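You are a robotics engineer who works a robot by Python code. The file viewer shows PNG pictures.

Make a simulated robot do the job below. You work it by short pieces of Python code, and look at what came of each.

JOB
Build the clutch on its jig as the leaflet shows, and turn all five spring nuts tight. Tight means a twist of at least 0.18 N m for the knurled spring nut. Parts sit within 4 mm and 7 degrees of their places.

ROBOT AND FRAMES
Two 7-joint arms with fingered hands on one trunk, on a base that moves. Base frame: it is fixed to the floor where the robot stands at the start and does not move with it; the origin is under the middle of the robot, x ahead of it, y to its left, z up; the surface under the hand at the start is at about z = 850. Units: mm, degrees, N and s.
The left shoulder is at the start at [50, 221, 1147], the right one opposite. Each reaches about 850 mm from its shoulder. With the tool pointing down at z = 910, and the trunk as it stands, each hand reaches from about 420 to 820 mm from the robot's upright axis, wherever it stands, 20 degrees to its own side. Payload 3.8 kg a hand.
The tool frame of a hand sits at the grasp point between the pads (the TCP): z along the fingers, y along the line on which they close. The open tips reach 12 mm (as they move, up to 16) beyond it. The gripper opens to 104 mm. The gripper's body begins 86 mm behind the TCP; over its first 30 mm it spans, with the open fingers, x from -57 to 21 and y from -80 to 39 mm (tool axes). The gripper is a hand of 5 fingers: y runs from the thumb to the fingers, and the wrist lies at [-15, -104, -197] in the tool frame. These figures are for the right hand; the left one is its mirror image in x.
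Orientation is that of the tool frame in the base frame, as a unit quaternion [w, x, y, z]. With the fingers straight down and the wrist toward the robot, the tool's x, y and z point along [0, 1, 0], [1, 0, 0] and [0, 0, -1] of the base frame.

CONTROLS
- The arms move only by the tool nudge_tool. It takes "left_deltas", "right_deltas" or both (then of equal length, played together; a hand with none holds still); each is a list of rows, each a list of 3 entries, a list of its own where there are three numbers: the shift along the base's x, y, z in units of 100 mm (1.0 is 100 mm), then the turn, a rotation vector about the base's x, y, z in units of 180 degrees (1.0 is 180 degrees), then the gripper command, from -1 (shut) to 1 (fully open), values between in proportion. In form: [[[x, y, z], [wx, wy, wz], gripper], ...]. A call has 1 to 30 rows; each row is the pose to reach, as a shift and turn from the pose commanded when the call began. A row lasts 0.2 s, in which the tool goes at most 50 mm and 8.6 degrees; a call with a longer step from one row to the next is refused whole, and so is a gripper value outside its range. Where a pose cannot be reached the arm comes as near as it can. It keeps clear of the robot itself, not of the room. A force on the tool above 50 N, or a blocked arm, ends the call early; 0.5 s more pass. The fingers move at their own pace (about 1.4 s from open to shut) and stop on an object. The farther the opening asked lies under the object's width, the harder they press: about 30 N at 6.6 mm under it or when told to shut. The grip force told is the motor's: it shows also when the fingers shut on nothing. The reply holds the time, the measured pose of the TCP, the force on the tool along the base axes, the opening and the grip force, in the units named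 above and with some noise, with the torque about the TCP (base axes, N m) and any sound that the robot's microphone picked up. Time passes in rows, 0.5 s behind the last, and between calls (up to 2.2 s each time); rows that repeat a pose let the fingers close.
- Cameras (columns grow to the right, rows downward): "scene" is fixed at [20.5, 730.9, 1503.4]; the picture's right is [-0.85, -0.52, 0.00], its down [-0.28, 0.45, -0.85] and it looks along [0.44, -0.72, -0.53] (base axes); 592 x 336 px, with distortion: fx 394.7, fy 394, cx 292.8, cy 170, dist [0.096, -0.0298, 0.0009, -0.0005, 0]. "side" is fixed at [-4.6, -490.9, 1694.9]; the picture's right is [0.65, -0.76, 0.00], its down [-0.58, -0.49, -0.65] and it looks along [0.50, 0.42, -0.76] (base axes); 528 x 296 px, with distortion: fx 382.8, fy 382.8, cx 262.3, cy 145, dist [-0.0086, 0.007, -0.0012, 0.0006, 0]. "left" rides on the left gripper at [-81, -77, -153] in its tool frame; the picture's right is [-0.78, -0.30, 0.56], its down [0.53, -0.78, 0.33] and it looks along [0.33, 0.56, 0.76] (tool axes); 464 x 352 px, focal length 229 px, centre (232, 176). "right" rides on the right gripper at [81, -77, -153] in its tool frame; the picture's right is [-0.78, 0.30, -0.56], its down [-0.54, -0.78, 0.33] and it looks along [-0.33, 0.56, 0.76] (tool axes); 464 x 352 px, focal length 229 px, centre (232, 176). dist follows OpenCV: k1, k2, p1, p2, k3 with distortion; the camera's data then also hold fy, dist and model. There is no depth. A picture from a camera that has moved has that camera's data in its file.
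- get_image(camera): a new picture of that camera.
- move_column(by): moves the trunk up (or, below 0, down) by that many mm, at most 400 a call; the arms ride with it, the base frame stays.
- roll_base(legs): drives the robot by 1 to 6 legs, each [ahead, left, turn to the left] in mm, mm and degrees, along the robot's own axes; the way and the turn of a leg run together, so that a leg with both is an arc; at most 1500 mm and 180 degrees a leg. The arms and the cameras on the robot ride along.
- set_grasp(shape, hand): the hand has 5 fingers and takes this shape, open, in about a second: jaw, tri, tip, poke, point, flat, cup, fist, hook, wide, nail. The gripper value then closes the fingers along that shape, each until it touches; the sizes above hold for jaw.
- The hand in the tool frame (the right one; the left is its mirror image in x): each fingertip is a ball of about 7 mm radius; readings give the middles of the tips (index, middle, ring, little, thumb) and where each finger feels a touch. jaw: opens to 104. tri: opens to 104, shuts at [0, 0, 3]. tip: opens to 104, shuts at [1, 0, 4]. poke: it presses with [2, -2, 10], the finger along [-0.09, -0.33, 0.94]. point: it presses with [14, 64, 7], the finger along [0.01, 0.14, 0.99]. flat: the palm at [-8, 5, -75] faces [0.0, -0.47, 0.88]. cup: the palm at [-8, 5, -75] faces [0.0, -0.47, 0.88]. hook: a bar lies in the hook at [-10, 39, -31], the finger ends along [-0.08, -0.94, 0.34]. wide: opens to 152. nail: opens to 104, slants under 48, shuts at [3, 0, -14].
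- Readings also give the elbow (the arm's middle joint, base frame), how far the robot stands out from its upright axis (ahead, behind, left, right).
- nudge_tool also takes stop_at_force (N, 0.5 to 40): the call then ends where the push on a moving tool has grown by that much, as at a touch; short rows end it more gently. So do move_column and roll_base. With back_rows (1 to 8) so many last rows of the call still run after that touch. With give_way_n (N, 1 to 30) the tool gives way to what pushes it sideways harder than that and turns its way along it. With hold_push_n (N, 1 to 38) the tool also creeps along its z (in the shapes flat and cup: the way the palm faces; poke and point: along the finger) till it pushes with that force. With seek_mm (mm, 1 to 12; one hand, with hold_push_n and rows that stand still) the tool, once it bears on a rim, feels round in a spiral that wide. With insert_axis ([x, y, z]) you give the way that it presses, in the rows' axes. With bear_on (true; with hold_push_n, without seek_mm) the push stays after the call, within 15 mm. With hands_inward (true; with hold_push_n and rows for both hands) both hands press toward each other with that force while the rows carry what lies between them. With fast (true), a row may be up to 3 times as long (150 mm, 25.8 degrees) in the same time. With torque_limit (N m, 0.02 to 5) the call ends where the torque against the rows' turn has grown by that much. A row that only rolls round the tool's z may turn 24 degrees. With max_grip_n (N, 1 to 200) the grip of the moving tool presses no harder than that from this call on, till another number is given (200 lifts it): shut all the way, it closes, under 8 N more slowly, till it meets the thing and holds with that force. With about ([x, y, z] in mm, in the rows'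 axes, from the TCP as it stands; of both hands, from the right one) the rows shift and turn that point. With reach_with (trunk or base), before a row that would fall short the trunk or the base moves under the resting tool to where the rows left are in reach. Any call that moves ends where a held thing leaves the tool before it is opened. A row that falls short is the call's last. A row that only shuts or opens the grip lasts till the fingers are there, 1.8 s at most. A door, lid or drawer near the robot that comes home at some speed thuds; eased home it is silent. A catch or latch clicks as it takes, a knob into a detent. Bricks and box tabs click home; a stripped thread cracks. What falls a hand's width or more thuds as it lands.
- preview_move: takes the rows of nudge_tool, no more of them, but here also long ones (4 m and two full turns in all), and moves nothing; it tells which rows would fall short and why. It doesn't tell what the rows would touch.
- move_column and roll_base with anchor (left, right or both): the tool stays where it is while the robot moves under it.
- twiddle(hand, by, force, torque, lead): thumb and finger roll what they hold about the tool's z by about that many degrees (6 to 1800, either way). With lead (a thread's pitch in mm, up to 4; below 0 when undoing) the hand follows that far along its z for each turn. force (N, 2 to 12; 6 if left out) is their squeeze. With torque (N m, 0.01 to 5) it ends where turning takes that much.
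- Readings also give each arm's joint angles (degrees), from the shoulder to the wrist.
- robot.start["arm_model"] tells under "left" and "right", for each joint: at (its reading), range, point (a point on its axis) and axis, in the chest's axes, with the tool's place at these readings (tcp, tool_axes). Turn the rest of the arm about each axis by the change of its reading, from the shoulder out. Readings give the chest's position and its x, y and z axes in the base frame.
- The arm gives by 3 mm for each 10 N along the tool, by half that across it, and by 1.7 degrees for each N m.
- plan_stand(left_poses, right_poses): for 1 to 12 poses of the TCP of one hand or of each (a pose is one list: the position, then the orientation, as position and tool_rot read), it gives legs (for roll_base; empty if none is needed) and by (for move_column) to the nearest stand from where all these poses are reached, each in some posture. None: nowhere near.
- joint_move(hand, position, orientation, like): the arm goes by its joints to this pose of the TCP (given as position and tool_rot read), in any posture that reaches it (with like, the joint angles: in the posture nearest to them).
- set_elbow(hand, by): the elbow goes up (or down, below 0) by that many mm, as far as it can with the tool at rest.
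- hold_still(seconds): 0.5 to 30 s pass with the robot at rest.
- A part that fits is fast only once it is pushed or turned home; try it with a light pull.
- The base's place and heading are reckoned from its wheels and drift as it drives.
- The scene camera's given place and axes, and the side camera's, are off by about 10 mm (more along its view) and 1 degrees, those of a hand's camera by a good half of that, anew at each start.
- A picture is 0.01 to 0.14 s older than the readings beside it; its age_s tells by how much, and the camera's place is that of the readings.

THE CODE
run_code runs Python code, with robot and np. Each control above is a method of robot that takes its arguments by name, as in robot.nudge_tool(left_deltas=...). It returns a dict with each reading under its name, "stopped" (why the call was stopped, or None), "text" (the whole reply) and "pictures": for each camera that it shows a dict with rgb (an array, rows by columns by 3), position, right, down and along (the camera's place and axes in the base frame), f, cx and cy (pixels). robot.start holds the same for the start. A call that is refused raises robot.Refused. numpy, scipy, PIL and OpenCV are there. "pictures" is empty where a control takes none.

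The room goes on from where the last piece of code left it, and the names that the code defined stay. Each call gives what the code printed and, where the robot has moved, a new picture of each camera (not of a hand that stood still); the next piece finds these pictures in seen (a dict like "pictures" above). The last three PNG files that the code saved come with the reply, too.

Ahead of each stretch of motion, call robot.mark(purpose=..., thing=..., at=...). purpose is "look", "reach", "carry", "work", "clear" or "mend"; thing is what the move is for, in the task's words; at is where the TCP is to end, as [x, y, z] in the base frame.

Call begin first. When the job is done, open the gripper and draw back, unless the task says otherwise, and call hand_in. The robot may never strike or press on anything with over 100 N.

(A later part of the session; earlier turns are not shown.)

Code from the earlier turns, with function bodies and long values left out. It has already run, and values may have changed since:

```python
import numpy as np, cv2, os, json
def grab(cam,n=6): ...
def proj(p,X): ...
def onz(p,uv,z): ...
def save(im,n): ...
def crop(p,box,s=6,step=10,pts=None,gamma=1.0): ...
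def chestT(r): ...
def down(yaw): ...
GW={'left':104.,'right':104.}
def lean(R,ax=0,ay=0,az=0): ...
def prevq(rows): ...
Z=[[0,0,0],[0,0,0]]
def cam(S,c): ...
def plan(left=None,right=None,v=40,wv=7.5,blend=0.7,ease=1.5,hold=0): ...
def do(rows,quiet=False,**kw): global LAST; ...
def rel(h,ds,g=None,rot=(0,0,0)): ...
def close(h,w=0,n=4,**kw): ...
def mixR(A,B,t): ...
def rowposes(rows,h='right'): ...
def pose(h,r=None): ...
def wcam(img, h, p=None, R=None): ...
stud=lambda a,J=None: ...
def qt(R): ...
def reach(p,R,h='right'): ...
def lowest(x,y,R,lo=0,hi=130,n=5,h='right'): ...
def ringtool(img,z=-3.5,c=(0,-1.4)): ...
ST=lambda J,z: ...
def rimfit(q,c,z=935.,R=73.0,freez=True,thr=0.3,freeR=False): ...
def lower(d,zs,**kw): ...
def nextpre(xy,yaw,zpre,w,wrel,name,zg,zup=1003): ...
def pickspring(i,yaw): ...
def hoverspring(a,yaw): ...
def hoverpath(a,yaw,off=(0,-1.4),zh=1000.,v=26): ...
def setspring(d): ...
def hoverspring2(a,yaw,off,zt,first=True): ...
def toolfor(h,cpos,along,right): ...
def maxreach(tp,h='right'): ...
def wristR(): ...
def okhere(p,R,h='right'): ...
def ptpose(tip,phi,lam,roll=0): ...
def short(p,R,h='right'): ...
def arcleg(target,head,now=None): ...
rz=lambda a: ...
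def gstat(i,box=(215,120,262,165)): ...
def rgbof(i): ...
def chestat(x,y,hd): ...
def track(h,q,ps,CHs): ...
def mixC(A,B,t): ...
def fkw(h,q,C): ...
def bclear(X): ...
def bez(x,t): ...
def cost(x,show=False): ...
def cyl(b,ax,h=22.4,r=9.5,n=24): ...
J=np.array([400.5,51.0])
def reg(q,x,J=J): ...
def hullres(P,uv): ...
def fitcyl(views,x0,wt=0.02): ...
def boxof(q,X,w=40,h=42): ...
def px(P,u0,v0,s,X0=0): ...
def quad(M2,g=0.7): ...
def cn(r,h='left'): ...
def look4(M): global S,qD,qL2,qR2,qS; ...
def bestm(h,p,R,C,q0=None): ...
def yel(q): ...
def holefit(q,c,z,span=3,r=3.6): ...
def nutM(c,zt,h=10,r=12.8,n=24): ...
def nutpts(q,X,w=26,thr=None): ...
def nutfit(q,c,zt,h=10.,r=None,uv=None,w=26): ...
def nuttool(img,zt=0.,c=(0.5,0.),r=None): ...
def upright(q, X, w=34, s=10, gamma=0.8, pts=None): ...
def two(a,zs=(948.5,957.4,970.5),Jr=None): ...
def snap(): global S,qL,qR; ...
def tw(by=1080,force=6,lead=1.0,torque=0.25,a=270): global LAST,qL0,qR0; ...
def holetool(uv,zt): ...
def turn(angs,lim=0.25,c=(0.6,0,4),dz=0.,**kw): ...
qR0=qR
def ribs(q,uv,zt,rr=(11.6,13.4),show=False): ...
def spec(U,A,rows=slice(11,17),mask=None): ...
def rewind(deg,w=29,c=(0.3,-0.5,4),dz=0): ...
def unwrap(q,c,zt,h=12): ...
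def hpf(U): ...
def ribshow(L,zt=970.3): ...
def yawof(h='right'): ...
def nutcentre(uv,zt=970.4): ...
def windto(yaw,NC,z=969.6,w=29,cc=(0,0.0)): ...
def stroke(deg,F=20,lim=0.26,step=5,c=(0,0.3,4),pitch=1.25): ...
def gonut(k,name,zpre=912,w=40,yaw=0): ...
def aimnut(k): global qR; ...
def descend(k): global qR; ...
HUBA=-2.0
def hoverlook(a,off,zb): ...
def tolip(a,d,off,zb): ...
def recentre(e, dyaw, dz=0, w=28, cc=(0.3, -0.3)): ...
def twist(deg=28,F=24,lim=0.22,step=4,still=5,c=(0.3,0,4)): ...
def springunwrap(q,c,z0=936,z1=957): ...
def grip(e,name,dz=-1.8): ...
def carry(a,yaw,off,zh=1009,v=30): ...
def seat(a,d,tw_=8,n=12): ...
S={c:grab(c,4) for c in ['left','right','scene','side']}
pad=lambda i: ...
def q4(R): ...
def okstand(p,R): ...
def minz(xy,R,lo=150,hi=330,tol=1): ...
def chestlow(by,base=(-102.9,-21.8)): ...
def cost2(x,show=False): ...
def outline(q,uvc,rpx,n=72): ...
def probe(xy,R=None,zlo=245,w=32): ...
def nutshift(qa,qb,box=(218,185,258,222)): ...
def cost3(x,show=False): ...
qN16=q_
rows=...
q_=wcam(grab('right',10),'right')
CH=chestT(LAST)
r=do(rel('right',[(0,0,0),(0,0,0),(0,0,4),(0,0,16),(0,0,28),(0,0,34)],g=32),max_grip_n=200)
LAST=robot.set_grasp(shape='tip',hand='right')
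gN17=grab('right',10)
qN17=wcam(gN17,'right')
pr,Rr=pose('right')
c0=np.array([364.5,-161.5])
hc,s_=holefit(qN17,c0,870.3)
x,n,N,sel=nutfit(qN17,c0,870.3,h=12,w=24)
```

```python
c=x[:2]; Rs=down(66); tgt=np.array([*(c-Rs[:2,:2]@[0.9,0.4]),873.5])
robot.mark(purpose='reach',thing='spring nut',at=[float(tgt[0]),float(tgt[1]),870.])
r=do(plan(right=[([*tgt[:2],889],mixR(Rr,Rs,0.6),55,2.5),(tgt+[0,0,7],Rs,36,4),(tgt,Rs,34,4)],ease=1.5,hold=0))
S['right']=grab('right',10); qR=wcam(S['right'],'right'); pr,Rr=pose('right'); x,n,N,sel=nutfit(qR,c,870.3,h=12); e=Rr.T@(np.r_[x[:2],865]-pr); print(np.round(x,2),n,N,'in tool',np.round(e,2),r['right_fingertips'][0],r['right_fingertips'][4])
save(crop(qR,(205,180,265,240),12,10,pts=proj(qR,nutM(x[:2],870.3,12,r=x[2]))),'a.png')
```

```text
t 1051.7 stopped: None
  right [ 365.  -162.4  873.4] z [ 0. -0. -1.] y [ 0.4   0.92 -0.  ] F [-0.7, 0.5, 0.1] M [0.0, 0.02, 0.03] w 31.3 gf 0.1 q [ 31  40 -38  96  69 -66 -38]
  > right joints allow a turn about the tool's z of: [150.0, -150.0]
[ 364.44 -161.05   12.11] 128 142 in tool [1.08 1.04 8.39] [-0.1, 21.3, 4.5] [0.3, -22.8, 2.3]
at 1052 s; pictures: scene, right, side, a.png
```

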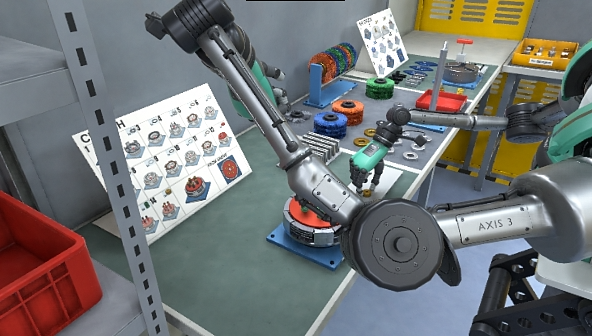

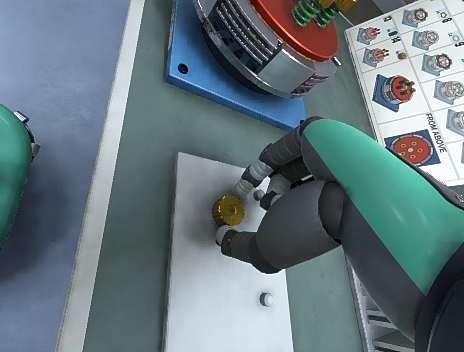

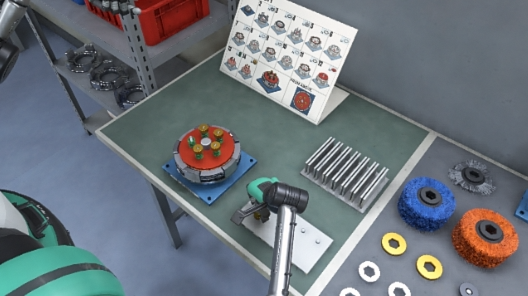

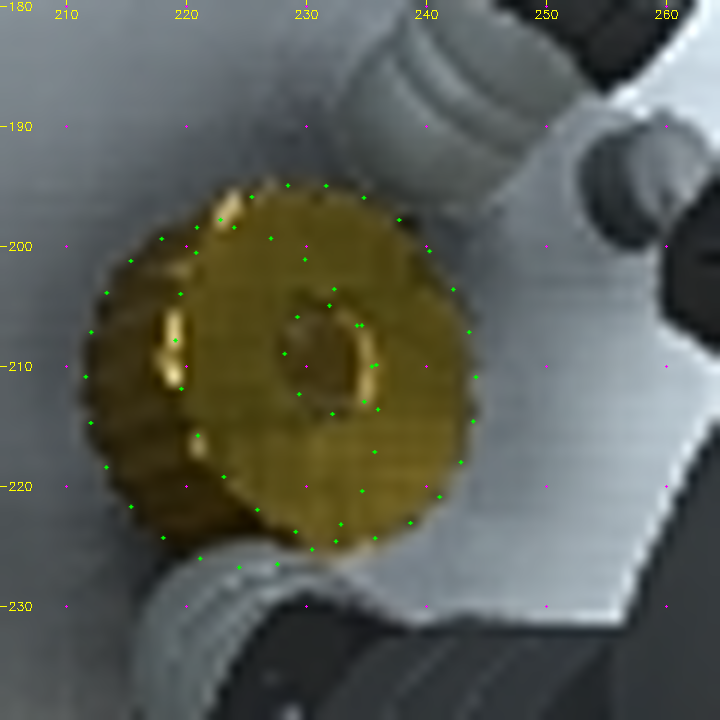

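```python
d=Rr[:2,:2]@np.array([0.4,0.5])
r=do(rel('right',[(d[0],d[1],z) for z in (-1.5,-3,-4,-5,-6)],g=34),stop_at_force=2.5)
r=close('right',0,6,max_grip_n=5); print(r['right_fingertips'][0],r['right_fingertips'][4])
r=do({'right_deltas':[[[0,0,z/100],[0,0,0],-1] for z in (2,6,11,14)]}); print(r['right_fingertips'][0],r['right_fingertips'][4])
S['right']=grab('right',10); qR=wcam(S['right'],'right'); qN18=qR; o0=nuttool(S['right'],zt=-0.7); print(o0[:3])
save(crop(qR,(205,180,265,240),12,10),'a.png')
```

```text
t 1053.2 stopped: stopped in row 5 (right hand): the force on the tool changed by as much as was asked; the commanded pose now lies on the row's line, as far along as the tool got
  right [ 364.2 -161.7  870.8] z [-0. -0. -1.] y [ 0.4   0.92 -0.  ] F [0.3, -0.1, 2.2] M [0.08, 0.0, -0.03] w 31.4 gf 0.0 q [ 31  40 -38  96  69 -65 -38]
  > right_touch: [[3.4, 26.9, 12.6], -, -, -, -]
  > right joints allow a turn about the tool's z of: [150.0, -150.0]
  > stopped in row 5 (right hand): the force on the tool changed by as much as was asked; the commanded pose now lies on the row's line, as far along as the tool got
t 1055.5 stopped: None
  right [ 364.  -161.8  870.7] z [-0. -0. -1.] y [ 0.4   0.92 -0.  ] F [-0.4, 0.6, 2.0] M [-0.01, 0.01, 0.0] w 19.9 gf 3.0 q [ 31  40 -38  96  69 -65 -38]
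  > left_mean force: [0.07, 0.02, -0.08]
  > right_mean force: [0.3, 0.52, 2.13]
  > right_touch: [[1.6, 13.7, 7.7], -, -, -, [-0.4, -13.5, 3.3]]
  > right joints allow a turn about the tool's z of: [150.0, -150.0]
[-0.3, 17.2, 3.7] [-0.1, -19.2, 3.3]
t 1056.7 stopped: None
  right [ 363.6 -160.8  883.1] z [ 0.   -0.01 -1.  ] y [ 0.4   0.92 -0.01] F [0.1, -0.1, -1.2] M [0.03, -0.02, -0.04] w 20.5 gf 3.0 q [ 32  40 -38  98  69 -67 -36]
  > right_touch: [[1.5, 11.9, 3.9], -, -, -, [0.2, -12.3, 3.1]]
  > right joints allow a turn about the tool's z of: [150.0, -150.0]
[-0.3, 17.2, 3.7] [-0.1, -19.2, 3.3]
(array([ 1.96, -0.64, 12.02]), 118, 141)
at 1057 s; pictures: scene, right, side, a.png
```

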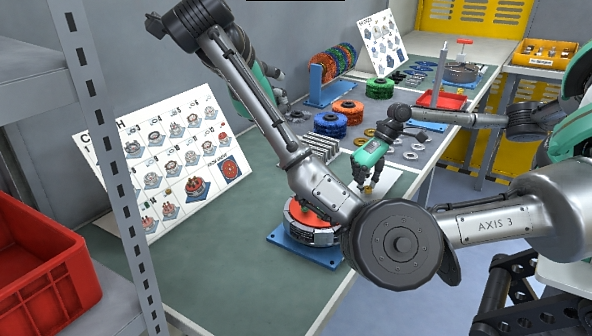

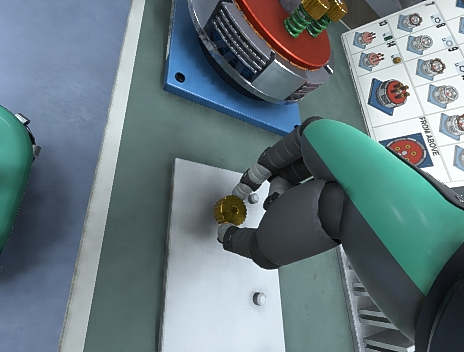

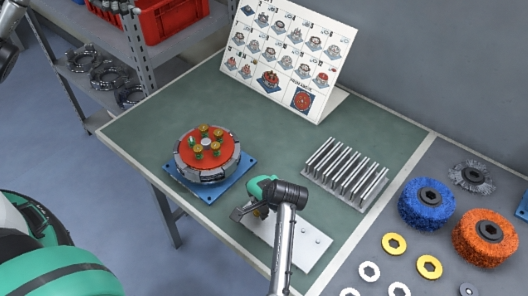

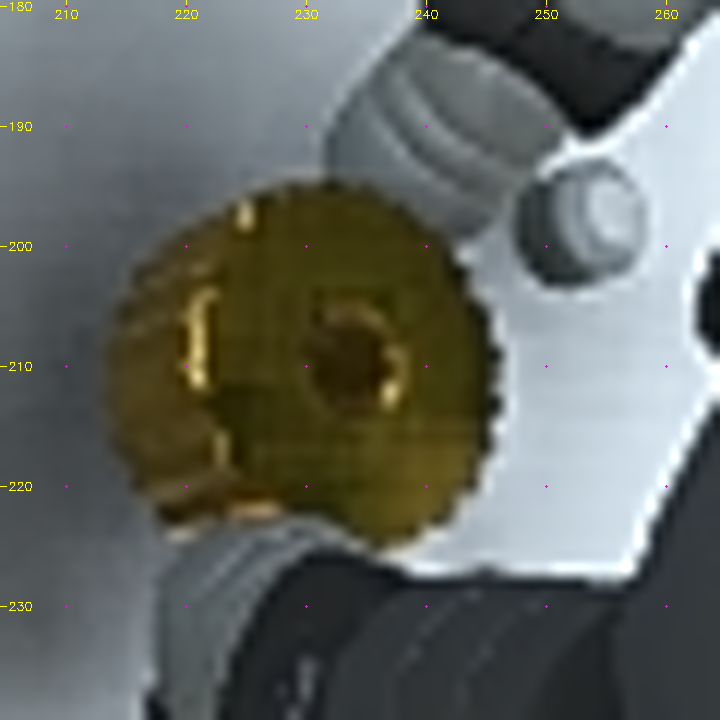

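```python
off=np.array([1.1,-0.5]); zb=12.0
pr,Rr=pose('right'); Rd=down(40); ph=np.array([*(stud(126+HUBA,J)+[0.6,0.3]-Rd[:2,:2]@off),1004.])
rows=plan(right=[(pr+[2,10,40],mixR(Rr,Rd,0.1),0),([368,-105,980],mixR(Rr,Rd,0.35),0),([372,-40,1006],mixR(Rr,Rd,0.6),0),(ph+[0,-8,3],Rd,0),(ph,Rd,0,8)],v=12.5,wv=5,blend=1.5,ease=3)
prevq(rows); print([np.round(p).tolist() for p,R in rowposes(rows)[::4]])
robot.mark(purpose='carry',thing='spring nut',at=[float(ph[0]),float(ph[1]),975.]); r=do(rows)
def hover2(a,off):
    global qR
    S['right']=grab('right',8); qR=wcam(S['right'],'right'); pr,Rr=pose('right'); x,n,m=rimfit(qR,J,R=73.45,freez=False); Jr=x[:2]
    d=stud(a+HUBA,Jr)-(pr[:2]+Rr[:2,:2]@off+Rr[:2,2]*12); print('hub',np.round(Jr,1),n,m,'shift',np.round(d,1))
    P=np.array([[*stud(b+HUBA,Jr),970.5] for b in (54,126,198,270,342)])
    save(crop(qR,(170,170,310,310),8,10,pts=proj(qR,P)),'a.png'); return d,Jr
d,Jr=hover2(126,off); print(nutshift(qN18,qR,box=(210,192,250,228)),r['right_fingertips'][0],r['right_fingertips'][4])
```

```text
[28] ['every row is in reach']
[[364.0, -160.0, 885.0], [366.0, -147.0, 924.0], [367.0, -117.0, 964.0], [370.0, -77.0, 991.0], [373.0, -30.0, 1005.0], [377.0, 19.0, 1007.0], [380.0, 67.0, 1006.0]]
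t 1062.7 stopped: None
  right [ 381.6   81.8 1004.6] z [ 0.01  0.   -1.  ] y [0.77 0.64 0.01] F [-0.3, 0.2, -0.2] M [0.02, -0.02, 0.01] w 20.6 gf 3.0 q [ 52   6 -53  93  32 -81  20]
  > right_touch: [[0.5, 11.9, 4.3], -, -, -, [1.1, -13.3, 3.1]]
  > right joints allow a turn about the tool's z of: [70.0, -100.0]
hub [401.1  51. ] 276 0.36 shift [-0.7 -0.1]
(array([-0.37, -0.17], dtype=float32), 0.59) [-0.3, 17.2, 3.7] [-0.1, -19.2, 3.3]
at 1063 s; pictures: scene, right, side, a.png
```

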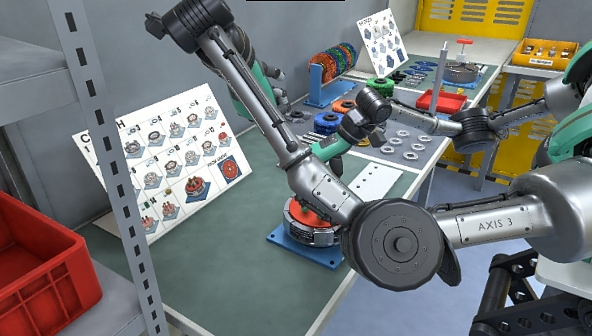

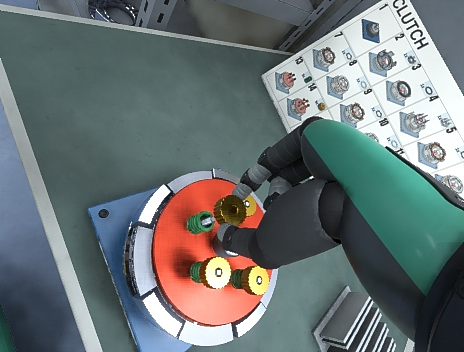

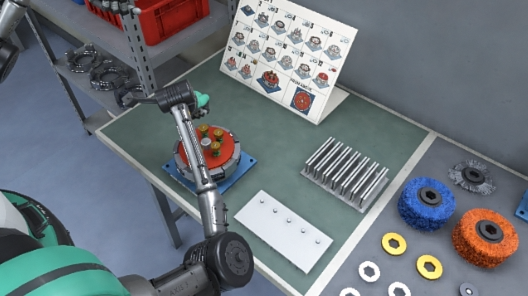

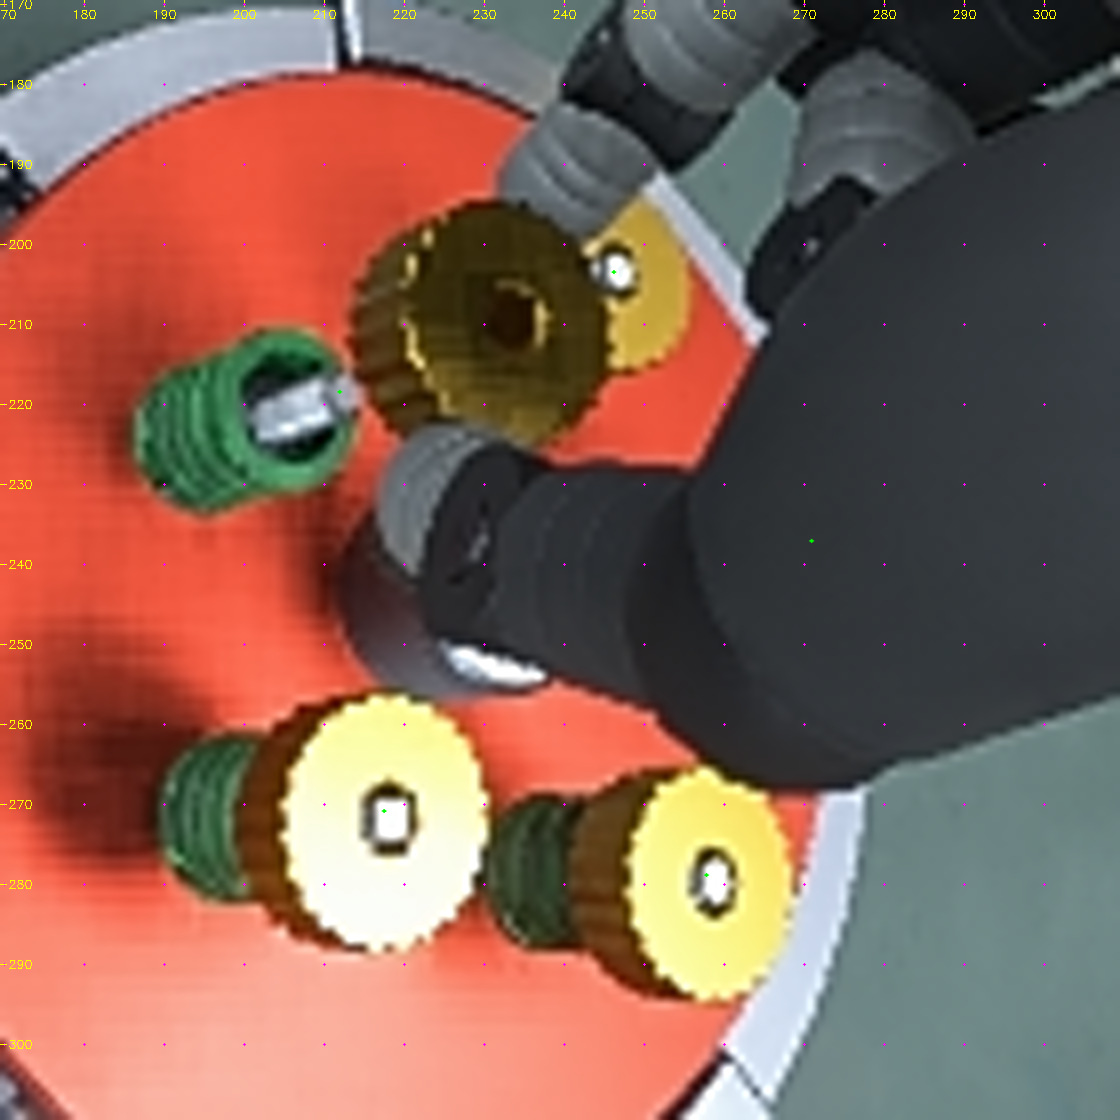

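```python
pr,Rr=pose('right')
st=np.ravel(onz(qR,[(212.7,218.6)],970.8))[:2]; nh=np.ravel(onz(qR,[(233.7,209.2)],pr[2]))[:2]+Rr[:2,2]*12; print(st,nh,st-nh,d)
dd=(st-nh+d)/2; D=pr[2]-(970.4+zb+1.8)
r=lower(dd,[-D*k for k in (0.13,0.4,0.67,0.88,1,1)])
d2,Jr=hover2(126,off)
pr,Rr=pose('right')
save(crop(qR,(190,180,262,250),12,10,pts=proj(qR,np.array([[*(pr[:2]+Rr[:2,:2]@off),z] for z in (pr[2],958,950,942)])),gamma=0.8),'a.png')
```

```text
[380.38  81.75] [381.12  83.04] [-0.73 -1.29] [-0.72 -0.15]
t 1064.0 stopped: None
  right [381.6  79.6 983.9] z [ 0.01  0.   -1.  ] y [0.77 0.64 0.01] F [0.4, 0.3, -0.8] M [-0.01, 0.01, -0.02] w 20.6 gf 3.2 q [ 50   7 -54  93  31 -79  20]
  > right_touch: [[0.9, 12.4, 5.1], -, -, -, [0.2, -13.6, 3.0]]
  > right joints allow a turn about the tool's z of: [80.0, -100.0]
hub [401.4  50.1] 273 0.39 shift [-0.4  1.2]
at 1064 s; pictures: scene, right, side, a.png
```

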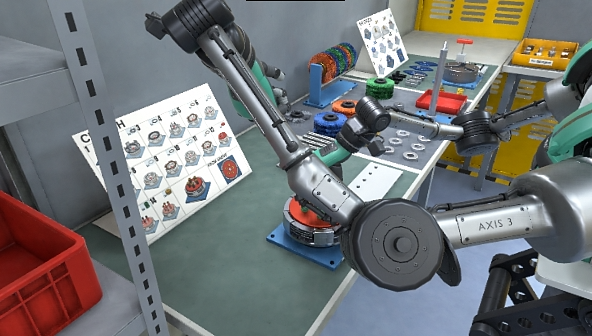

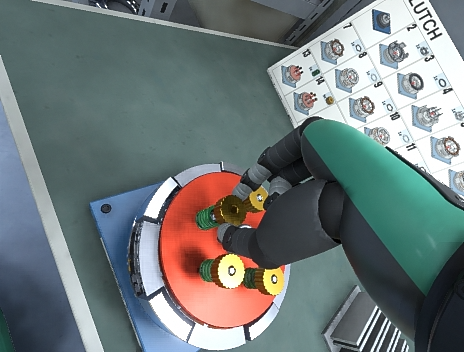

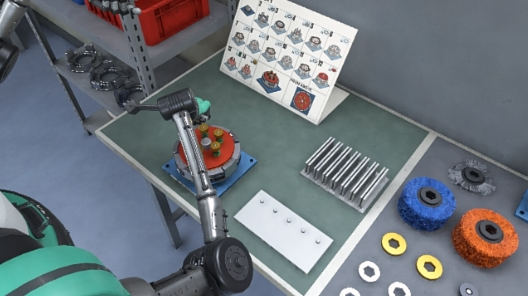

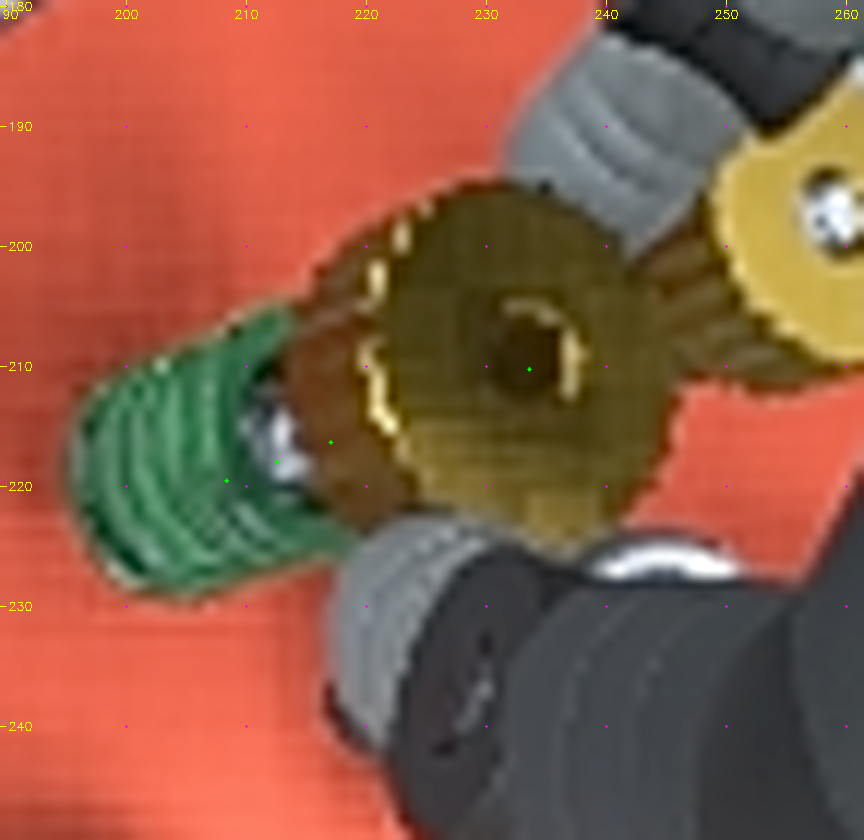

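```python
pr,Rr=pose('right'); robot.mark(purpose='work',thing='spring nut',at=[float(pr[0]),float(pr[1]),975.])
rows={'right_deltas':[[[-0.004,0.005,0],[0,0,-6*min(1,max(0,i-1)/7)/180],-1] for i in range(12)]}
r=do(rows,hold_push_n=2.5,max_grip_n=6,about=[float(v) for v in Rr@[0.7,0,4]]); print(r['right_fingertips'][0],r['right_fingertips'][4])
S['right']=grab('right',8); qR=wcam(S['right'],'right'); save(crop(qR,(190,180,262,250),12,10,gamma=0.8),'a.png')
```

```text
t 1066.6 stopped: None
  right [380.9  80.4 973.9] z [ 0.  0. -1.] y [0.83 0.55 0.  ] F [0.7, -0.1, 0.3] M [0.02, -0.03, -0.01] w 20.7 gf 3.1 q [ 49   6 -55  93  26 -80  26]
  > left_mean force: [0.04, 0.15, -0.19]
  > right_mean force: [0.26, -0.17, -0.69]
  > right_touch: [[1.4, 12.3, 4.1], -, -, -, [0.8, -12.6, 2.4]]
  > right joints allow a turn about the tool's z of: [70.0, -100.0]
[0.5, 16.9, 4.0] [-0.1, -19.2, 3.3]
at 1067 s; pictures: scene, right, side, a.png
```

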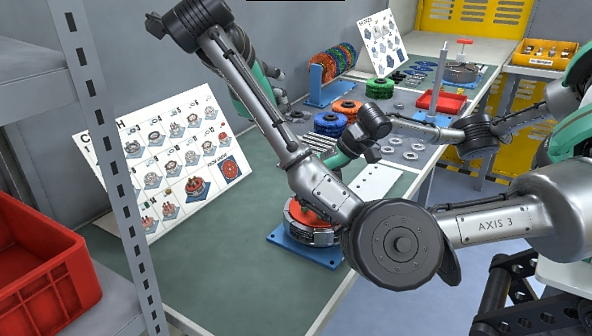

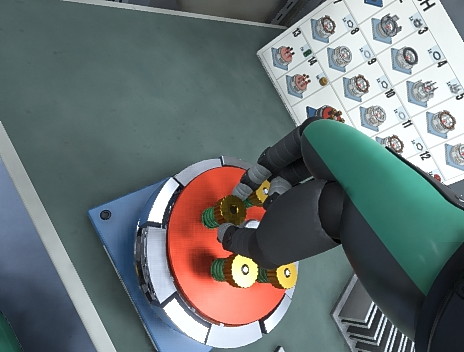

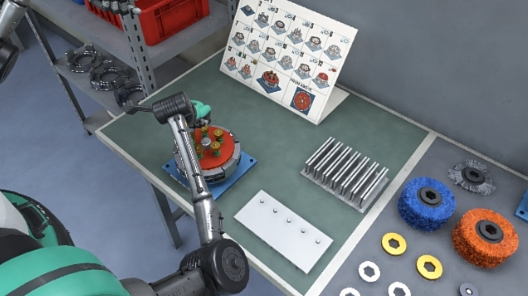

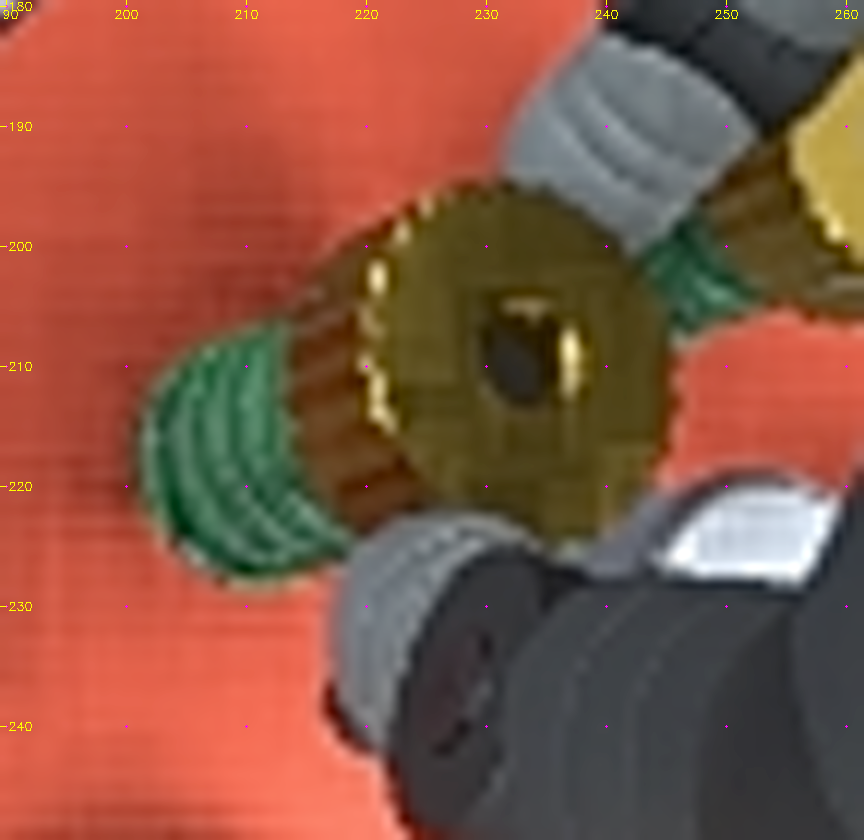

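```python
r=do({'right_deltas':[Z+[-1]]*4},hold_push_n=2.5,max_grip_n=6); print(r['right_fingertips'][0],r['right_fingertips'][4])
S['right']=grab('right',8); qR=wcam(S['right'],'right'); save(crop(qR,(190,180,262,250),12,10,gamma=0.7),'a.png')
```

```text
t 1067.6 stopped: None
  right [380.4  81.8 970.9] z [ 0.  0. -1.] y [0.83 0.55 0.  ] F [-1.1, -0.4, 0.9] M [-0.01, -0.01, 0.0] w 20.7 gf 3.4 q [ 49   6 -55  93  26 -79  26]
  > left_mean force: [-0.2, -0.1, 0.22]
  > right_mean force: [-0.17, -0.56, 0.01]
  > right_touch: [[1.5, 11.4, 3.8], -, -, -, [1.2, -12.6, 3.9]]
  > right joints allow a turn about the tool's z of: [70.0, -100.0]
[0.5, 16.9, 4.0] [-0.1, -19.2, 3.3]
at 1068 s; pictures: scene, right, side, a.png
```

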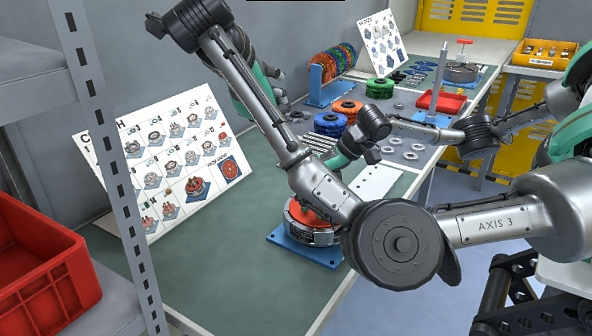

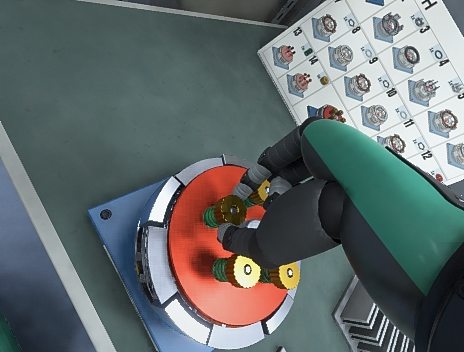

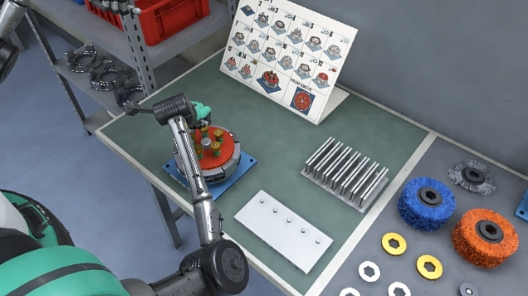

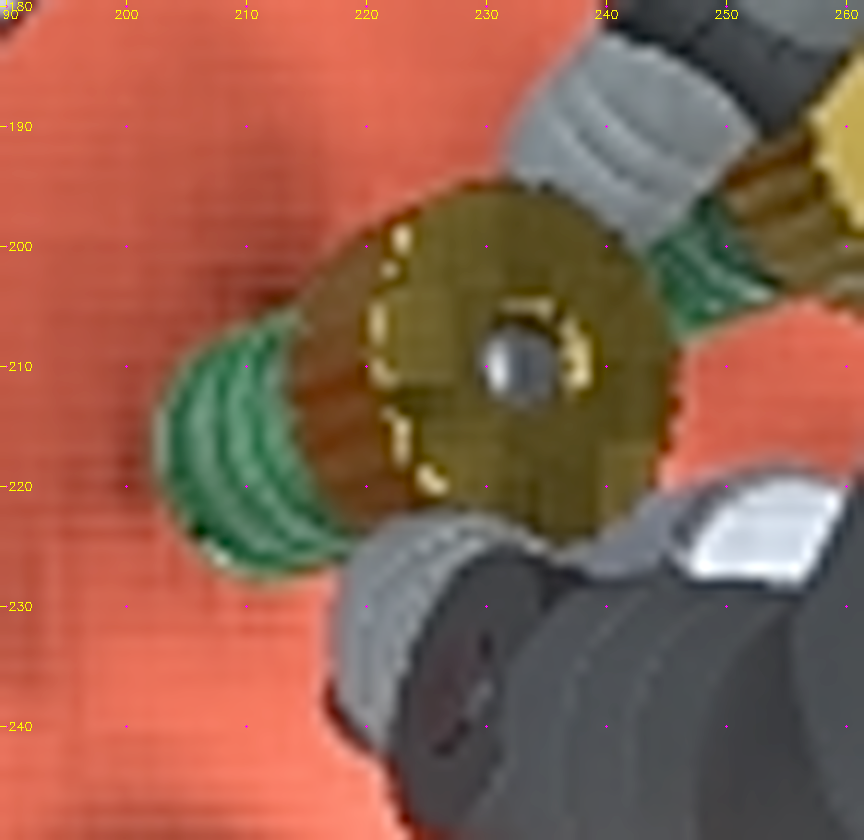

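```python
def tw2(by,force,lead,torque):
    global LAST,qR,qR0
    qR0=qR
    r=robot.twiddle(hand='right',by=by,force=force,lead=lead,torque=torque); LAST=r; GW['right']=r['right_width']
    print([l for l in r['text'].split('\n') if not l.startswith(('left_','chest','stands','robot x','trunk','right_elbow','right_shape','right_fingertips'))],r['right_fingertips'][0],r['right_fingertips'][4])
    S['right']=grab('right',10); qR=wcam(S['right'],'right')
    save(np.hstack([crop(q,(196,178,264,246),11,10,gamma=0.75) for q in (qR0,qR)]),'a.png'); return r
r=tw2(360,7,1.2,0.07)
```

```text
['clock: 1086.2', 'right_position: [381.1, 81.3, 967.3]', 'right_tool_rot: [0.001, 0.472, 0.882, 0.002]', 'right_force: [-0.6, 0.3, 0.0]', 'right_moment: [0.02, 0.0, 0.0]', 'right_width: 26.6', 'right_grasp_force: 0.0', 'right_joint angles: [48.3, 6.2, -55.0, 92.6, 26.0, -79.0, 26.4]', 'fingers rolled: 362.0', 'strokes: 9'] [6.3, 20.8, 3.7] [-6.4, -22.4, 2.8]
at 1086 s; pictures: scene, right, side, a.png
```

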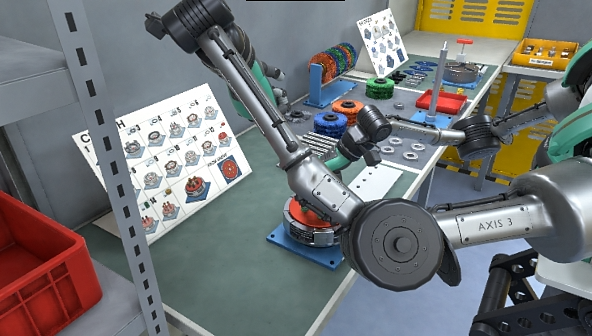

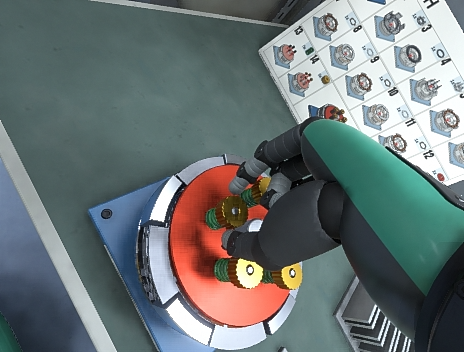

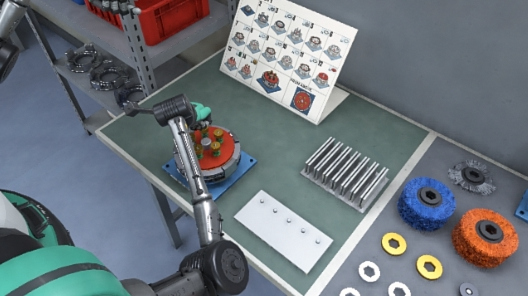

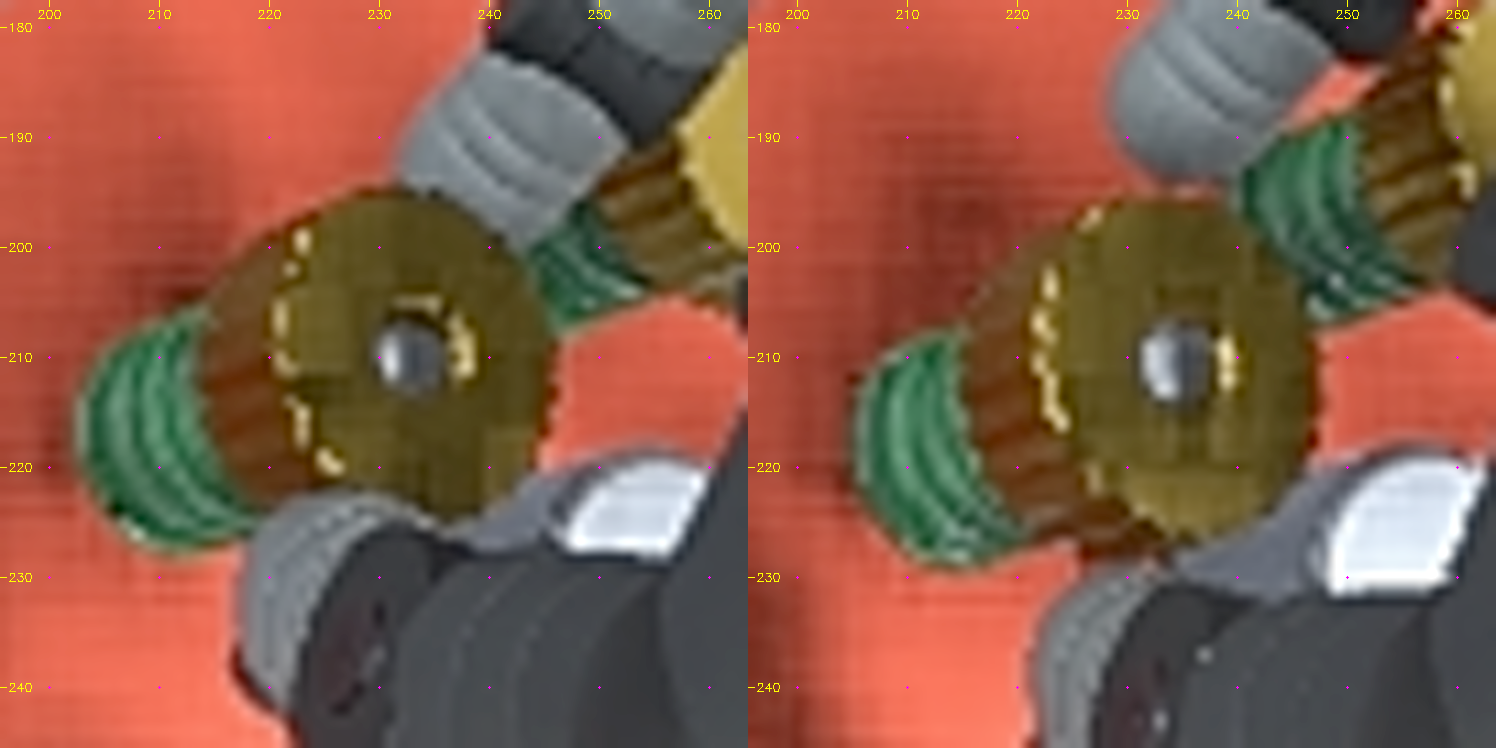

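```python
r=tw2(540,12,0.2,0.07)
```

```text
['clock: 1114.5', 'right_position: [381.0, 81.4, 967.2]', 'right_tool_rot: [0.001, 0.472, 0.882, 0.002]', 'right_force: [0.7, -0.1, 0.2]', 'right_mean force: [-0.75, -0.73, -0.03]', 'right_moment: [0.02, 0.01, -0.04]', 'right_width: 27.4', 'right_grasp_force: 0.0', 'right_joint angles: [48.3, 6.2, -55.0, 92.6, 25.9, -79.0, 26.4]', 'fingers rolled: 540.0', 'strokes: 13'] [6.3, 20.8, 3.7] [-6.4, -22.4, 2.8]
at 1115 s; pictures: scene, side, a.png
```

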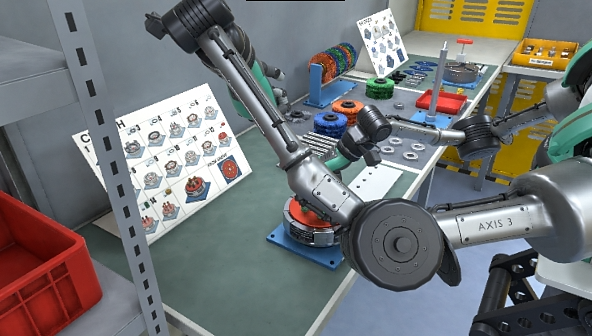

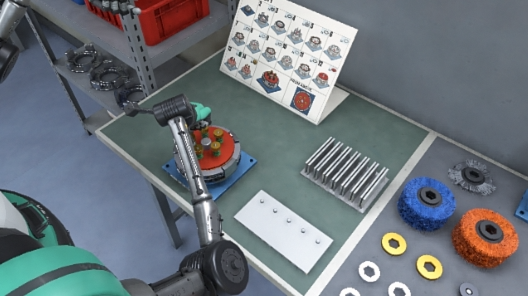

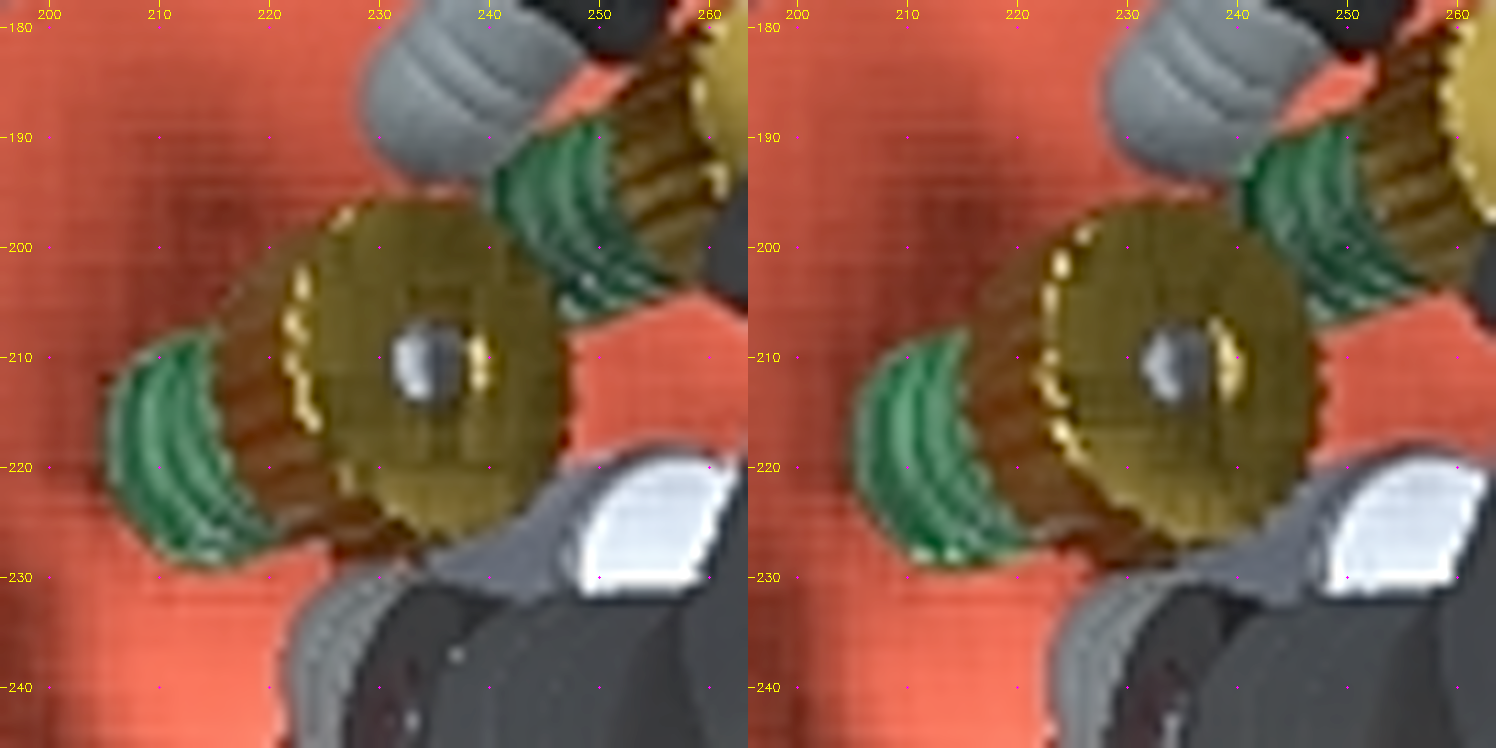

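```python
robot.mark(purpose='mend',thing='spring nut',at=[381.,81.4,974.])
S['right']=grab('right',8); e=holetool((235.2,211.0),-2.7); print(e); pr,Rr=pose('right'); d=Rr[:2,:2]@(e-[0.7,-0.6])*0.7
r=do(rel('right',[(d[0],d[1],0.5)]*2,g=31),quiet=True,max_grip_n=200)
r=close('right',0,5,max_grip_n=5); print(r['right_fingertips'][0],r['right_fingertips'][4])
r=do({'right_deltas':[[[0,0,z/100],[0,0,0],-1] for z in (2,4.5,7,9)]},stop_at_force=4)
qA=wcam(grab('right',8),'right')
r=do({'right_deltas':[[[0,0,-z/100],[0,0,-z*1.2/180],-1] for z in np.arange(0.7,7.8,0.7)]},stop_at_force=2,about=[float(v) for v in Rr@[0.7,-0.6,4]])
S['right']=grab('right',8); qR=wcam(S['right'],'right')
save(np.hstack([crop(q,(196,178,264,246),11,10,gamma=0.75) for q in (qA,qR)]),'a.png')
```

```text
[-0.17 -2.56]
t 1117.1 stopped: None
  right [380.4  79.9 967.8] z [ 0.  0. -1.] y [0.83 0.55 0.  ] F [0.9, -1.2, 0.6] M [0.01, -0.02, 0.01] w 19.8 gf 4.8 q [ 48   6 -55  93  26 -79  26]
  > left_mean force: [0.04, -0.22, -0.01]
  > right_mean force: [0.11, -0.01, 0.18]
  > right_touch: [[1.0, 12.7, 4.3], -, -, -, [1.1, -11.9, 3.2]]
  > right joints allow a turn about the tool's z of: [70.0, -100.0]
[0.6, 17.9, 4.3] [0.5, -17.9, 3.4]
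t 1118.3 stopped: None
  right [378.8  80.5 978.4] z [ 0.  0. -1.] y [0.83 0.55 0.  ] F [-0.9, -0.1, 0.1] M [0.02, 0.0, -0.01] w 19.8 gf 4.8 q [ 49   6 -54  94  26 -80  26]
  > right_touch: [[0.6, 12.4, 4.1], -, -, -, [1.2, -11.8, 3.3]]
  > right joints allow a turn about the tool's z of: [70.0, -100.0]
t 1120.7 stopped: None
  right [378.6  79.1 971.5] z [-0.  0. -1.] y [ 0.91  0.41 -0.  ] F [-0.5, -0.6, 0.5] M [0.04, 0.02, -0.01] w 19.8 gf 5.3 q [ 48   4 -55  93  20 -83  35]
  > right_touch: [[1.0, 12.6, 3.7], -, -, -, [0.8, -12.2, 2.5]]
  > right joints allow a turn about the tool's z of: [70.0, -110.0]
at 1121 s; pictures: scene, right, side, a.png
```

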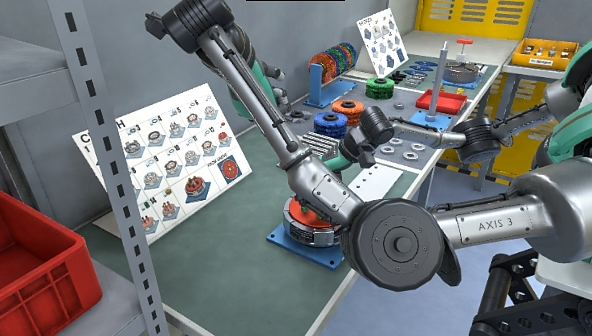

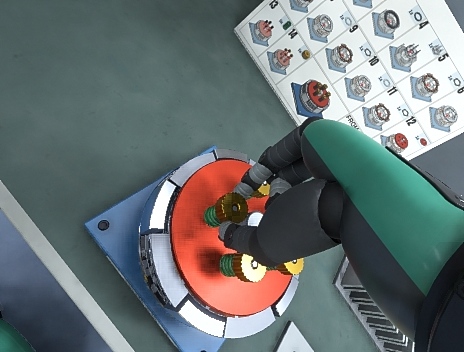

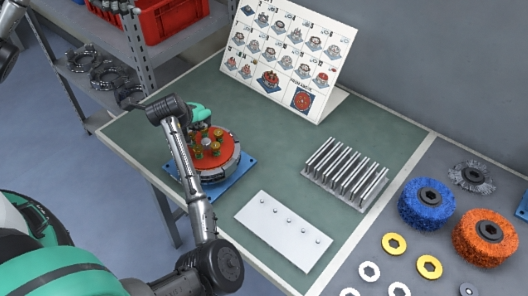

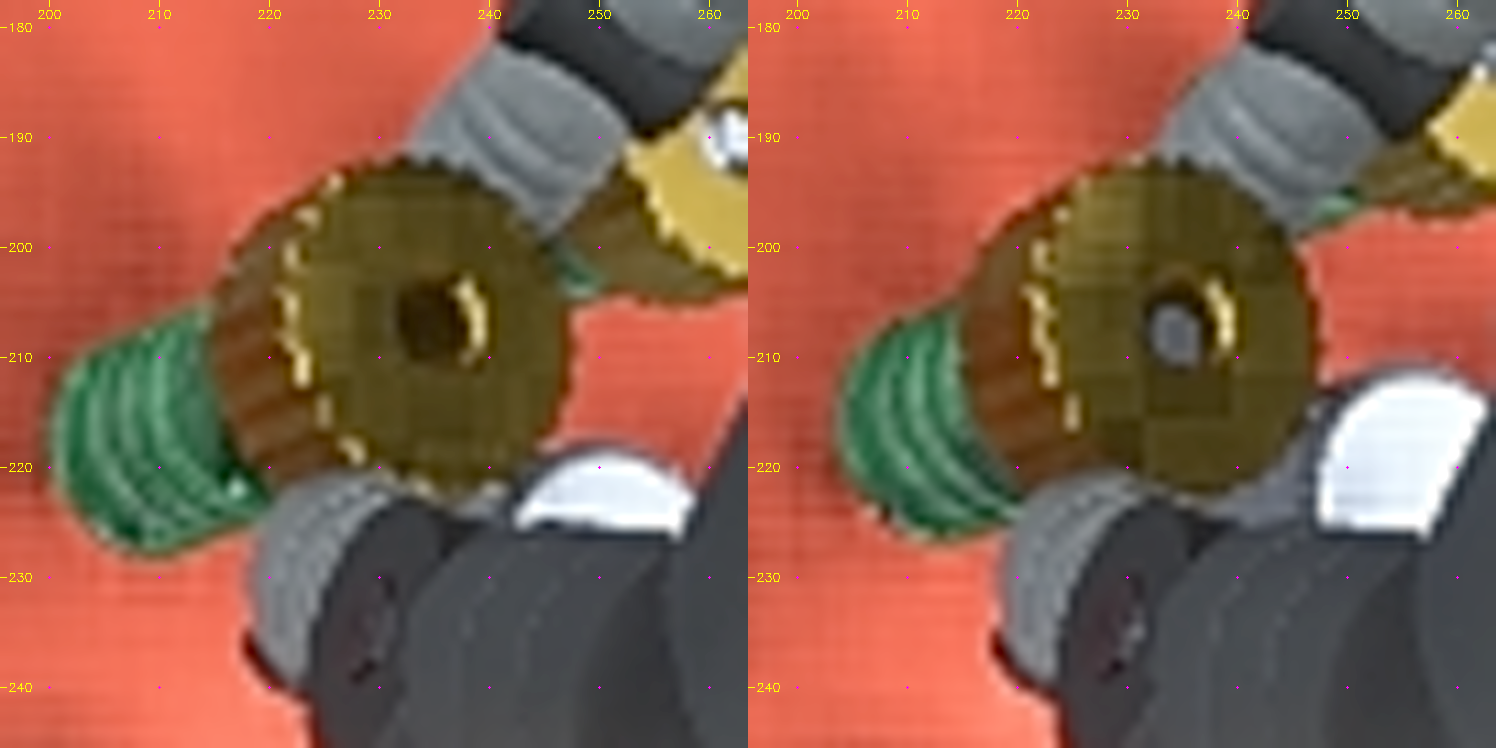

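```python
qd=cam({'side':grab('side',8)},'side')
print('rack',np.round(onz(qd,[(300,172),(343,140),(390,172),(362,212)],853)[:,:2]))
print('tray',np.round(onz(qd,[(234,217),(262,190),(333,241),(307,272)],858)[:,:2]))
print('jig',np.round(onz(qd,[(163,168),(209,203),(257,161)],862)[:,:2]))
save(crop(qd,(150,110,528,296),4,20),'a.png')
CH=chestT(LAST); qn=np.array(LAST['right_joint angles'])
def tilt(yaw,a): return lean(down(yaw),ay=-a)      # a>0: the hand leans to its +x side
print(np.round(tilt(0,45)@[0,0,-100]))
PP=np.array([0.7,-0.5,3.7])
def at(P,R): return np.array(P,float)-R@PP
Pn=np.array([*stud(124,J),964.])
print('on the stud'); q1=track('right',qn,[(at(Pn,tilt(30,a)),tilt(30,a)) for a in (0,15,30,45)],[CH]*4)
for P,yaw in (((470,-290,863),10),((465,-150,863),100),((465,-200,863),60),((465,-200,863),35)):
    print(P,yaw); 
    for a in (-45,0,45):
        b=bestm('right',at(P,tilt(yaw,a)),tilt(yaw,a),CH); print('   ',a,None if b is None else (round(b[0]),np.round(b[1]).astype(int).tolist(),np.round(b[2]).astype(int).tolist()))
```

```text
rack [[ 542. -158.]
 [ 720. -185.]
 [ 703. -349.]
 [ 542. -355.]]
tray [[ 319. -118.]
 [ 426. -119.]
 [ 424. -344.]
 [ 321. -342.]]
jig [[303. 136.]
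 [306. -42.]
 [490. -47.]]
[ 0. 71. 71.]
on the stud
[380.  82. 968.] [ 0.  0. -1.] [ 48.   5. -55.  93.  23. -81.  30.] 0.0 el [ 136. -250. 1059.] wr [ 297.   17. 1165.]
[380.  83. 968.] [ 0.13 -0.22 -0.97] [ 52.   2. -64.  91.  14. -87.  31.] 0.1 el [ 147. -230. 1074.] wr [ 271.   62. 1162.]
[379.  84. 968.] [ 0.25 -0.43 -0.87] [ 56.  -3. -72.  86.   5. -93.  31.] 0.1 el [ 155. -206. 1088.] wr [ 246.  105. 1146.]
[379.  84. 967.] [ 0.35 -0.61 -0.71] [ 59.  -8. -81.  79.  -1. -98.  29.] 0.1 el [ 156. -178. 1100.] wr [ 224.  144. 1117.]
(470, -290, 863) 10
    -45 (50, [36, 32, -16, 52, 90, -63, -20], [78, -394, 1058])
    0 (59, [46, 49, -56, 85, 48, -49, 24], [71, -452, 1114])
    45 (43, [27, 20, -35, 86, -21, -72, 11], [54, -333, 1010])
(465, -150, 863) 100
    -45 None
    0 (30, [62, 12, -43, 32, 79, -84, -94], [177, -287, 1126])
    45 (60, [44, 45, -61, 84, 96, -31, -106], [76, -433, 1094])
(465, -200, 863) 60
    -45 None
    0 (63, [64, 40, -76, 68, 98, -48, -46], [129, -415, 1144])
    45 (46, [37, 45, -59, 98, 12, -37, -9], [54, -435, 1077])
(465, -200, 863) 35
    -45 None
    0 (63, [62, 45, -77, 81, 70, -41, 0], [113, -434, 1144])
    45 (50, [36, 32, -57, 94, -6, -62, 12], [71, -383, 1045])
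at 1121 s; pictures: a.png
```

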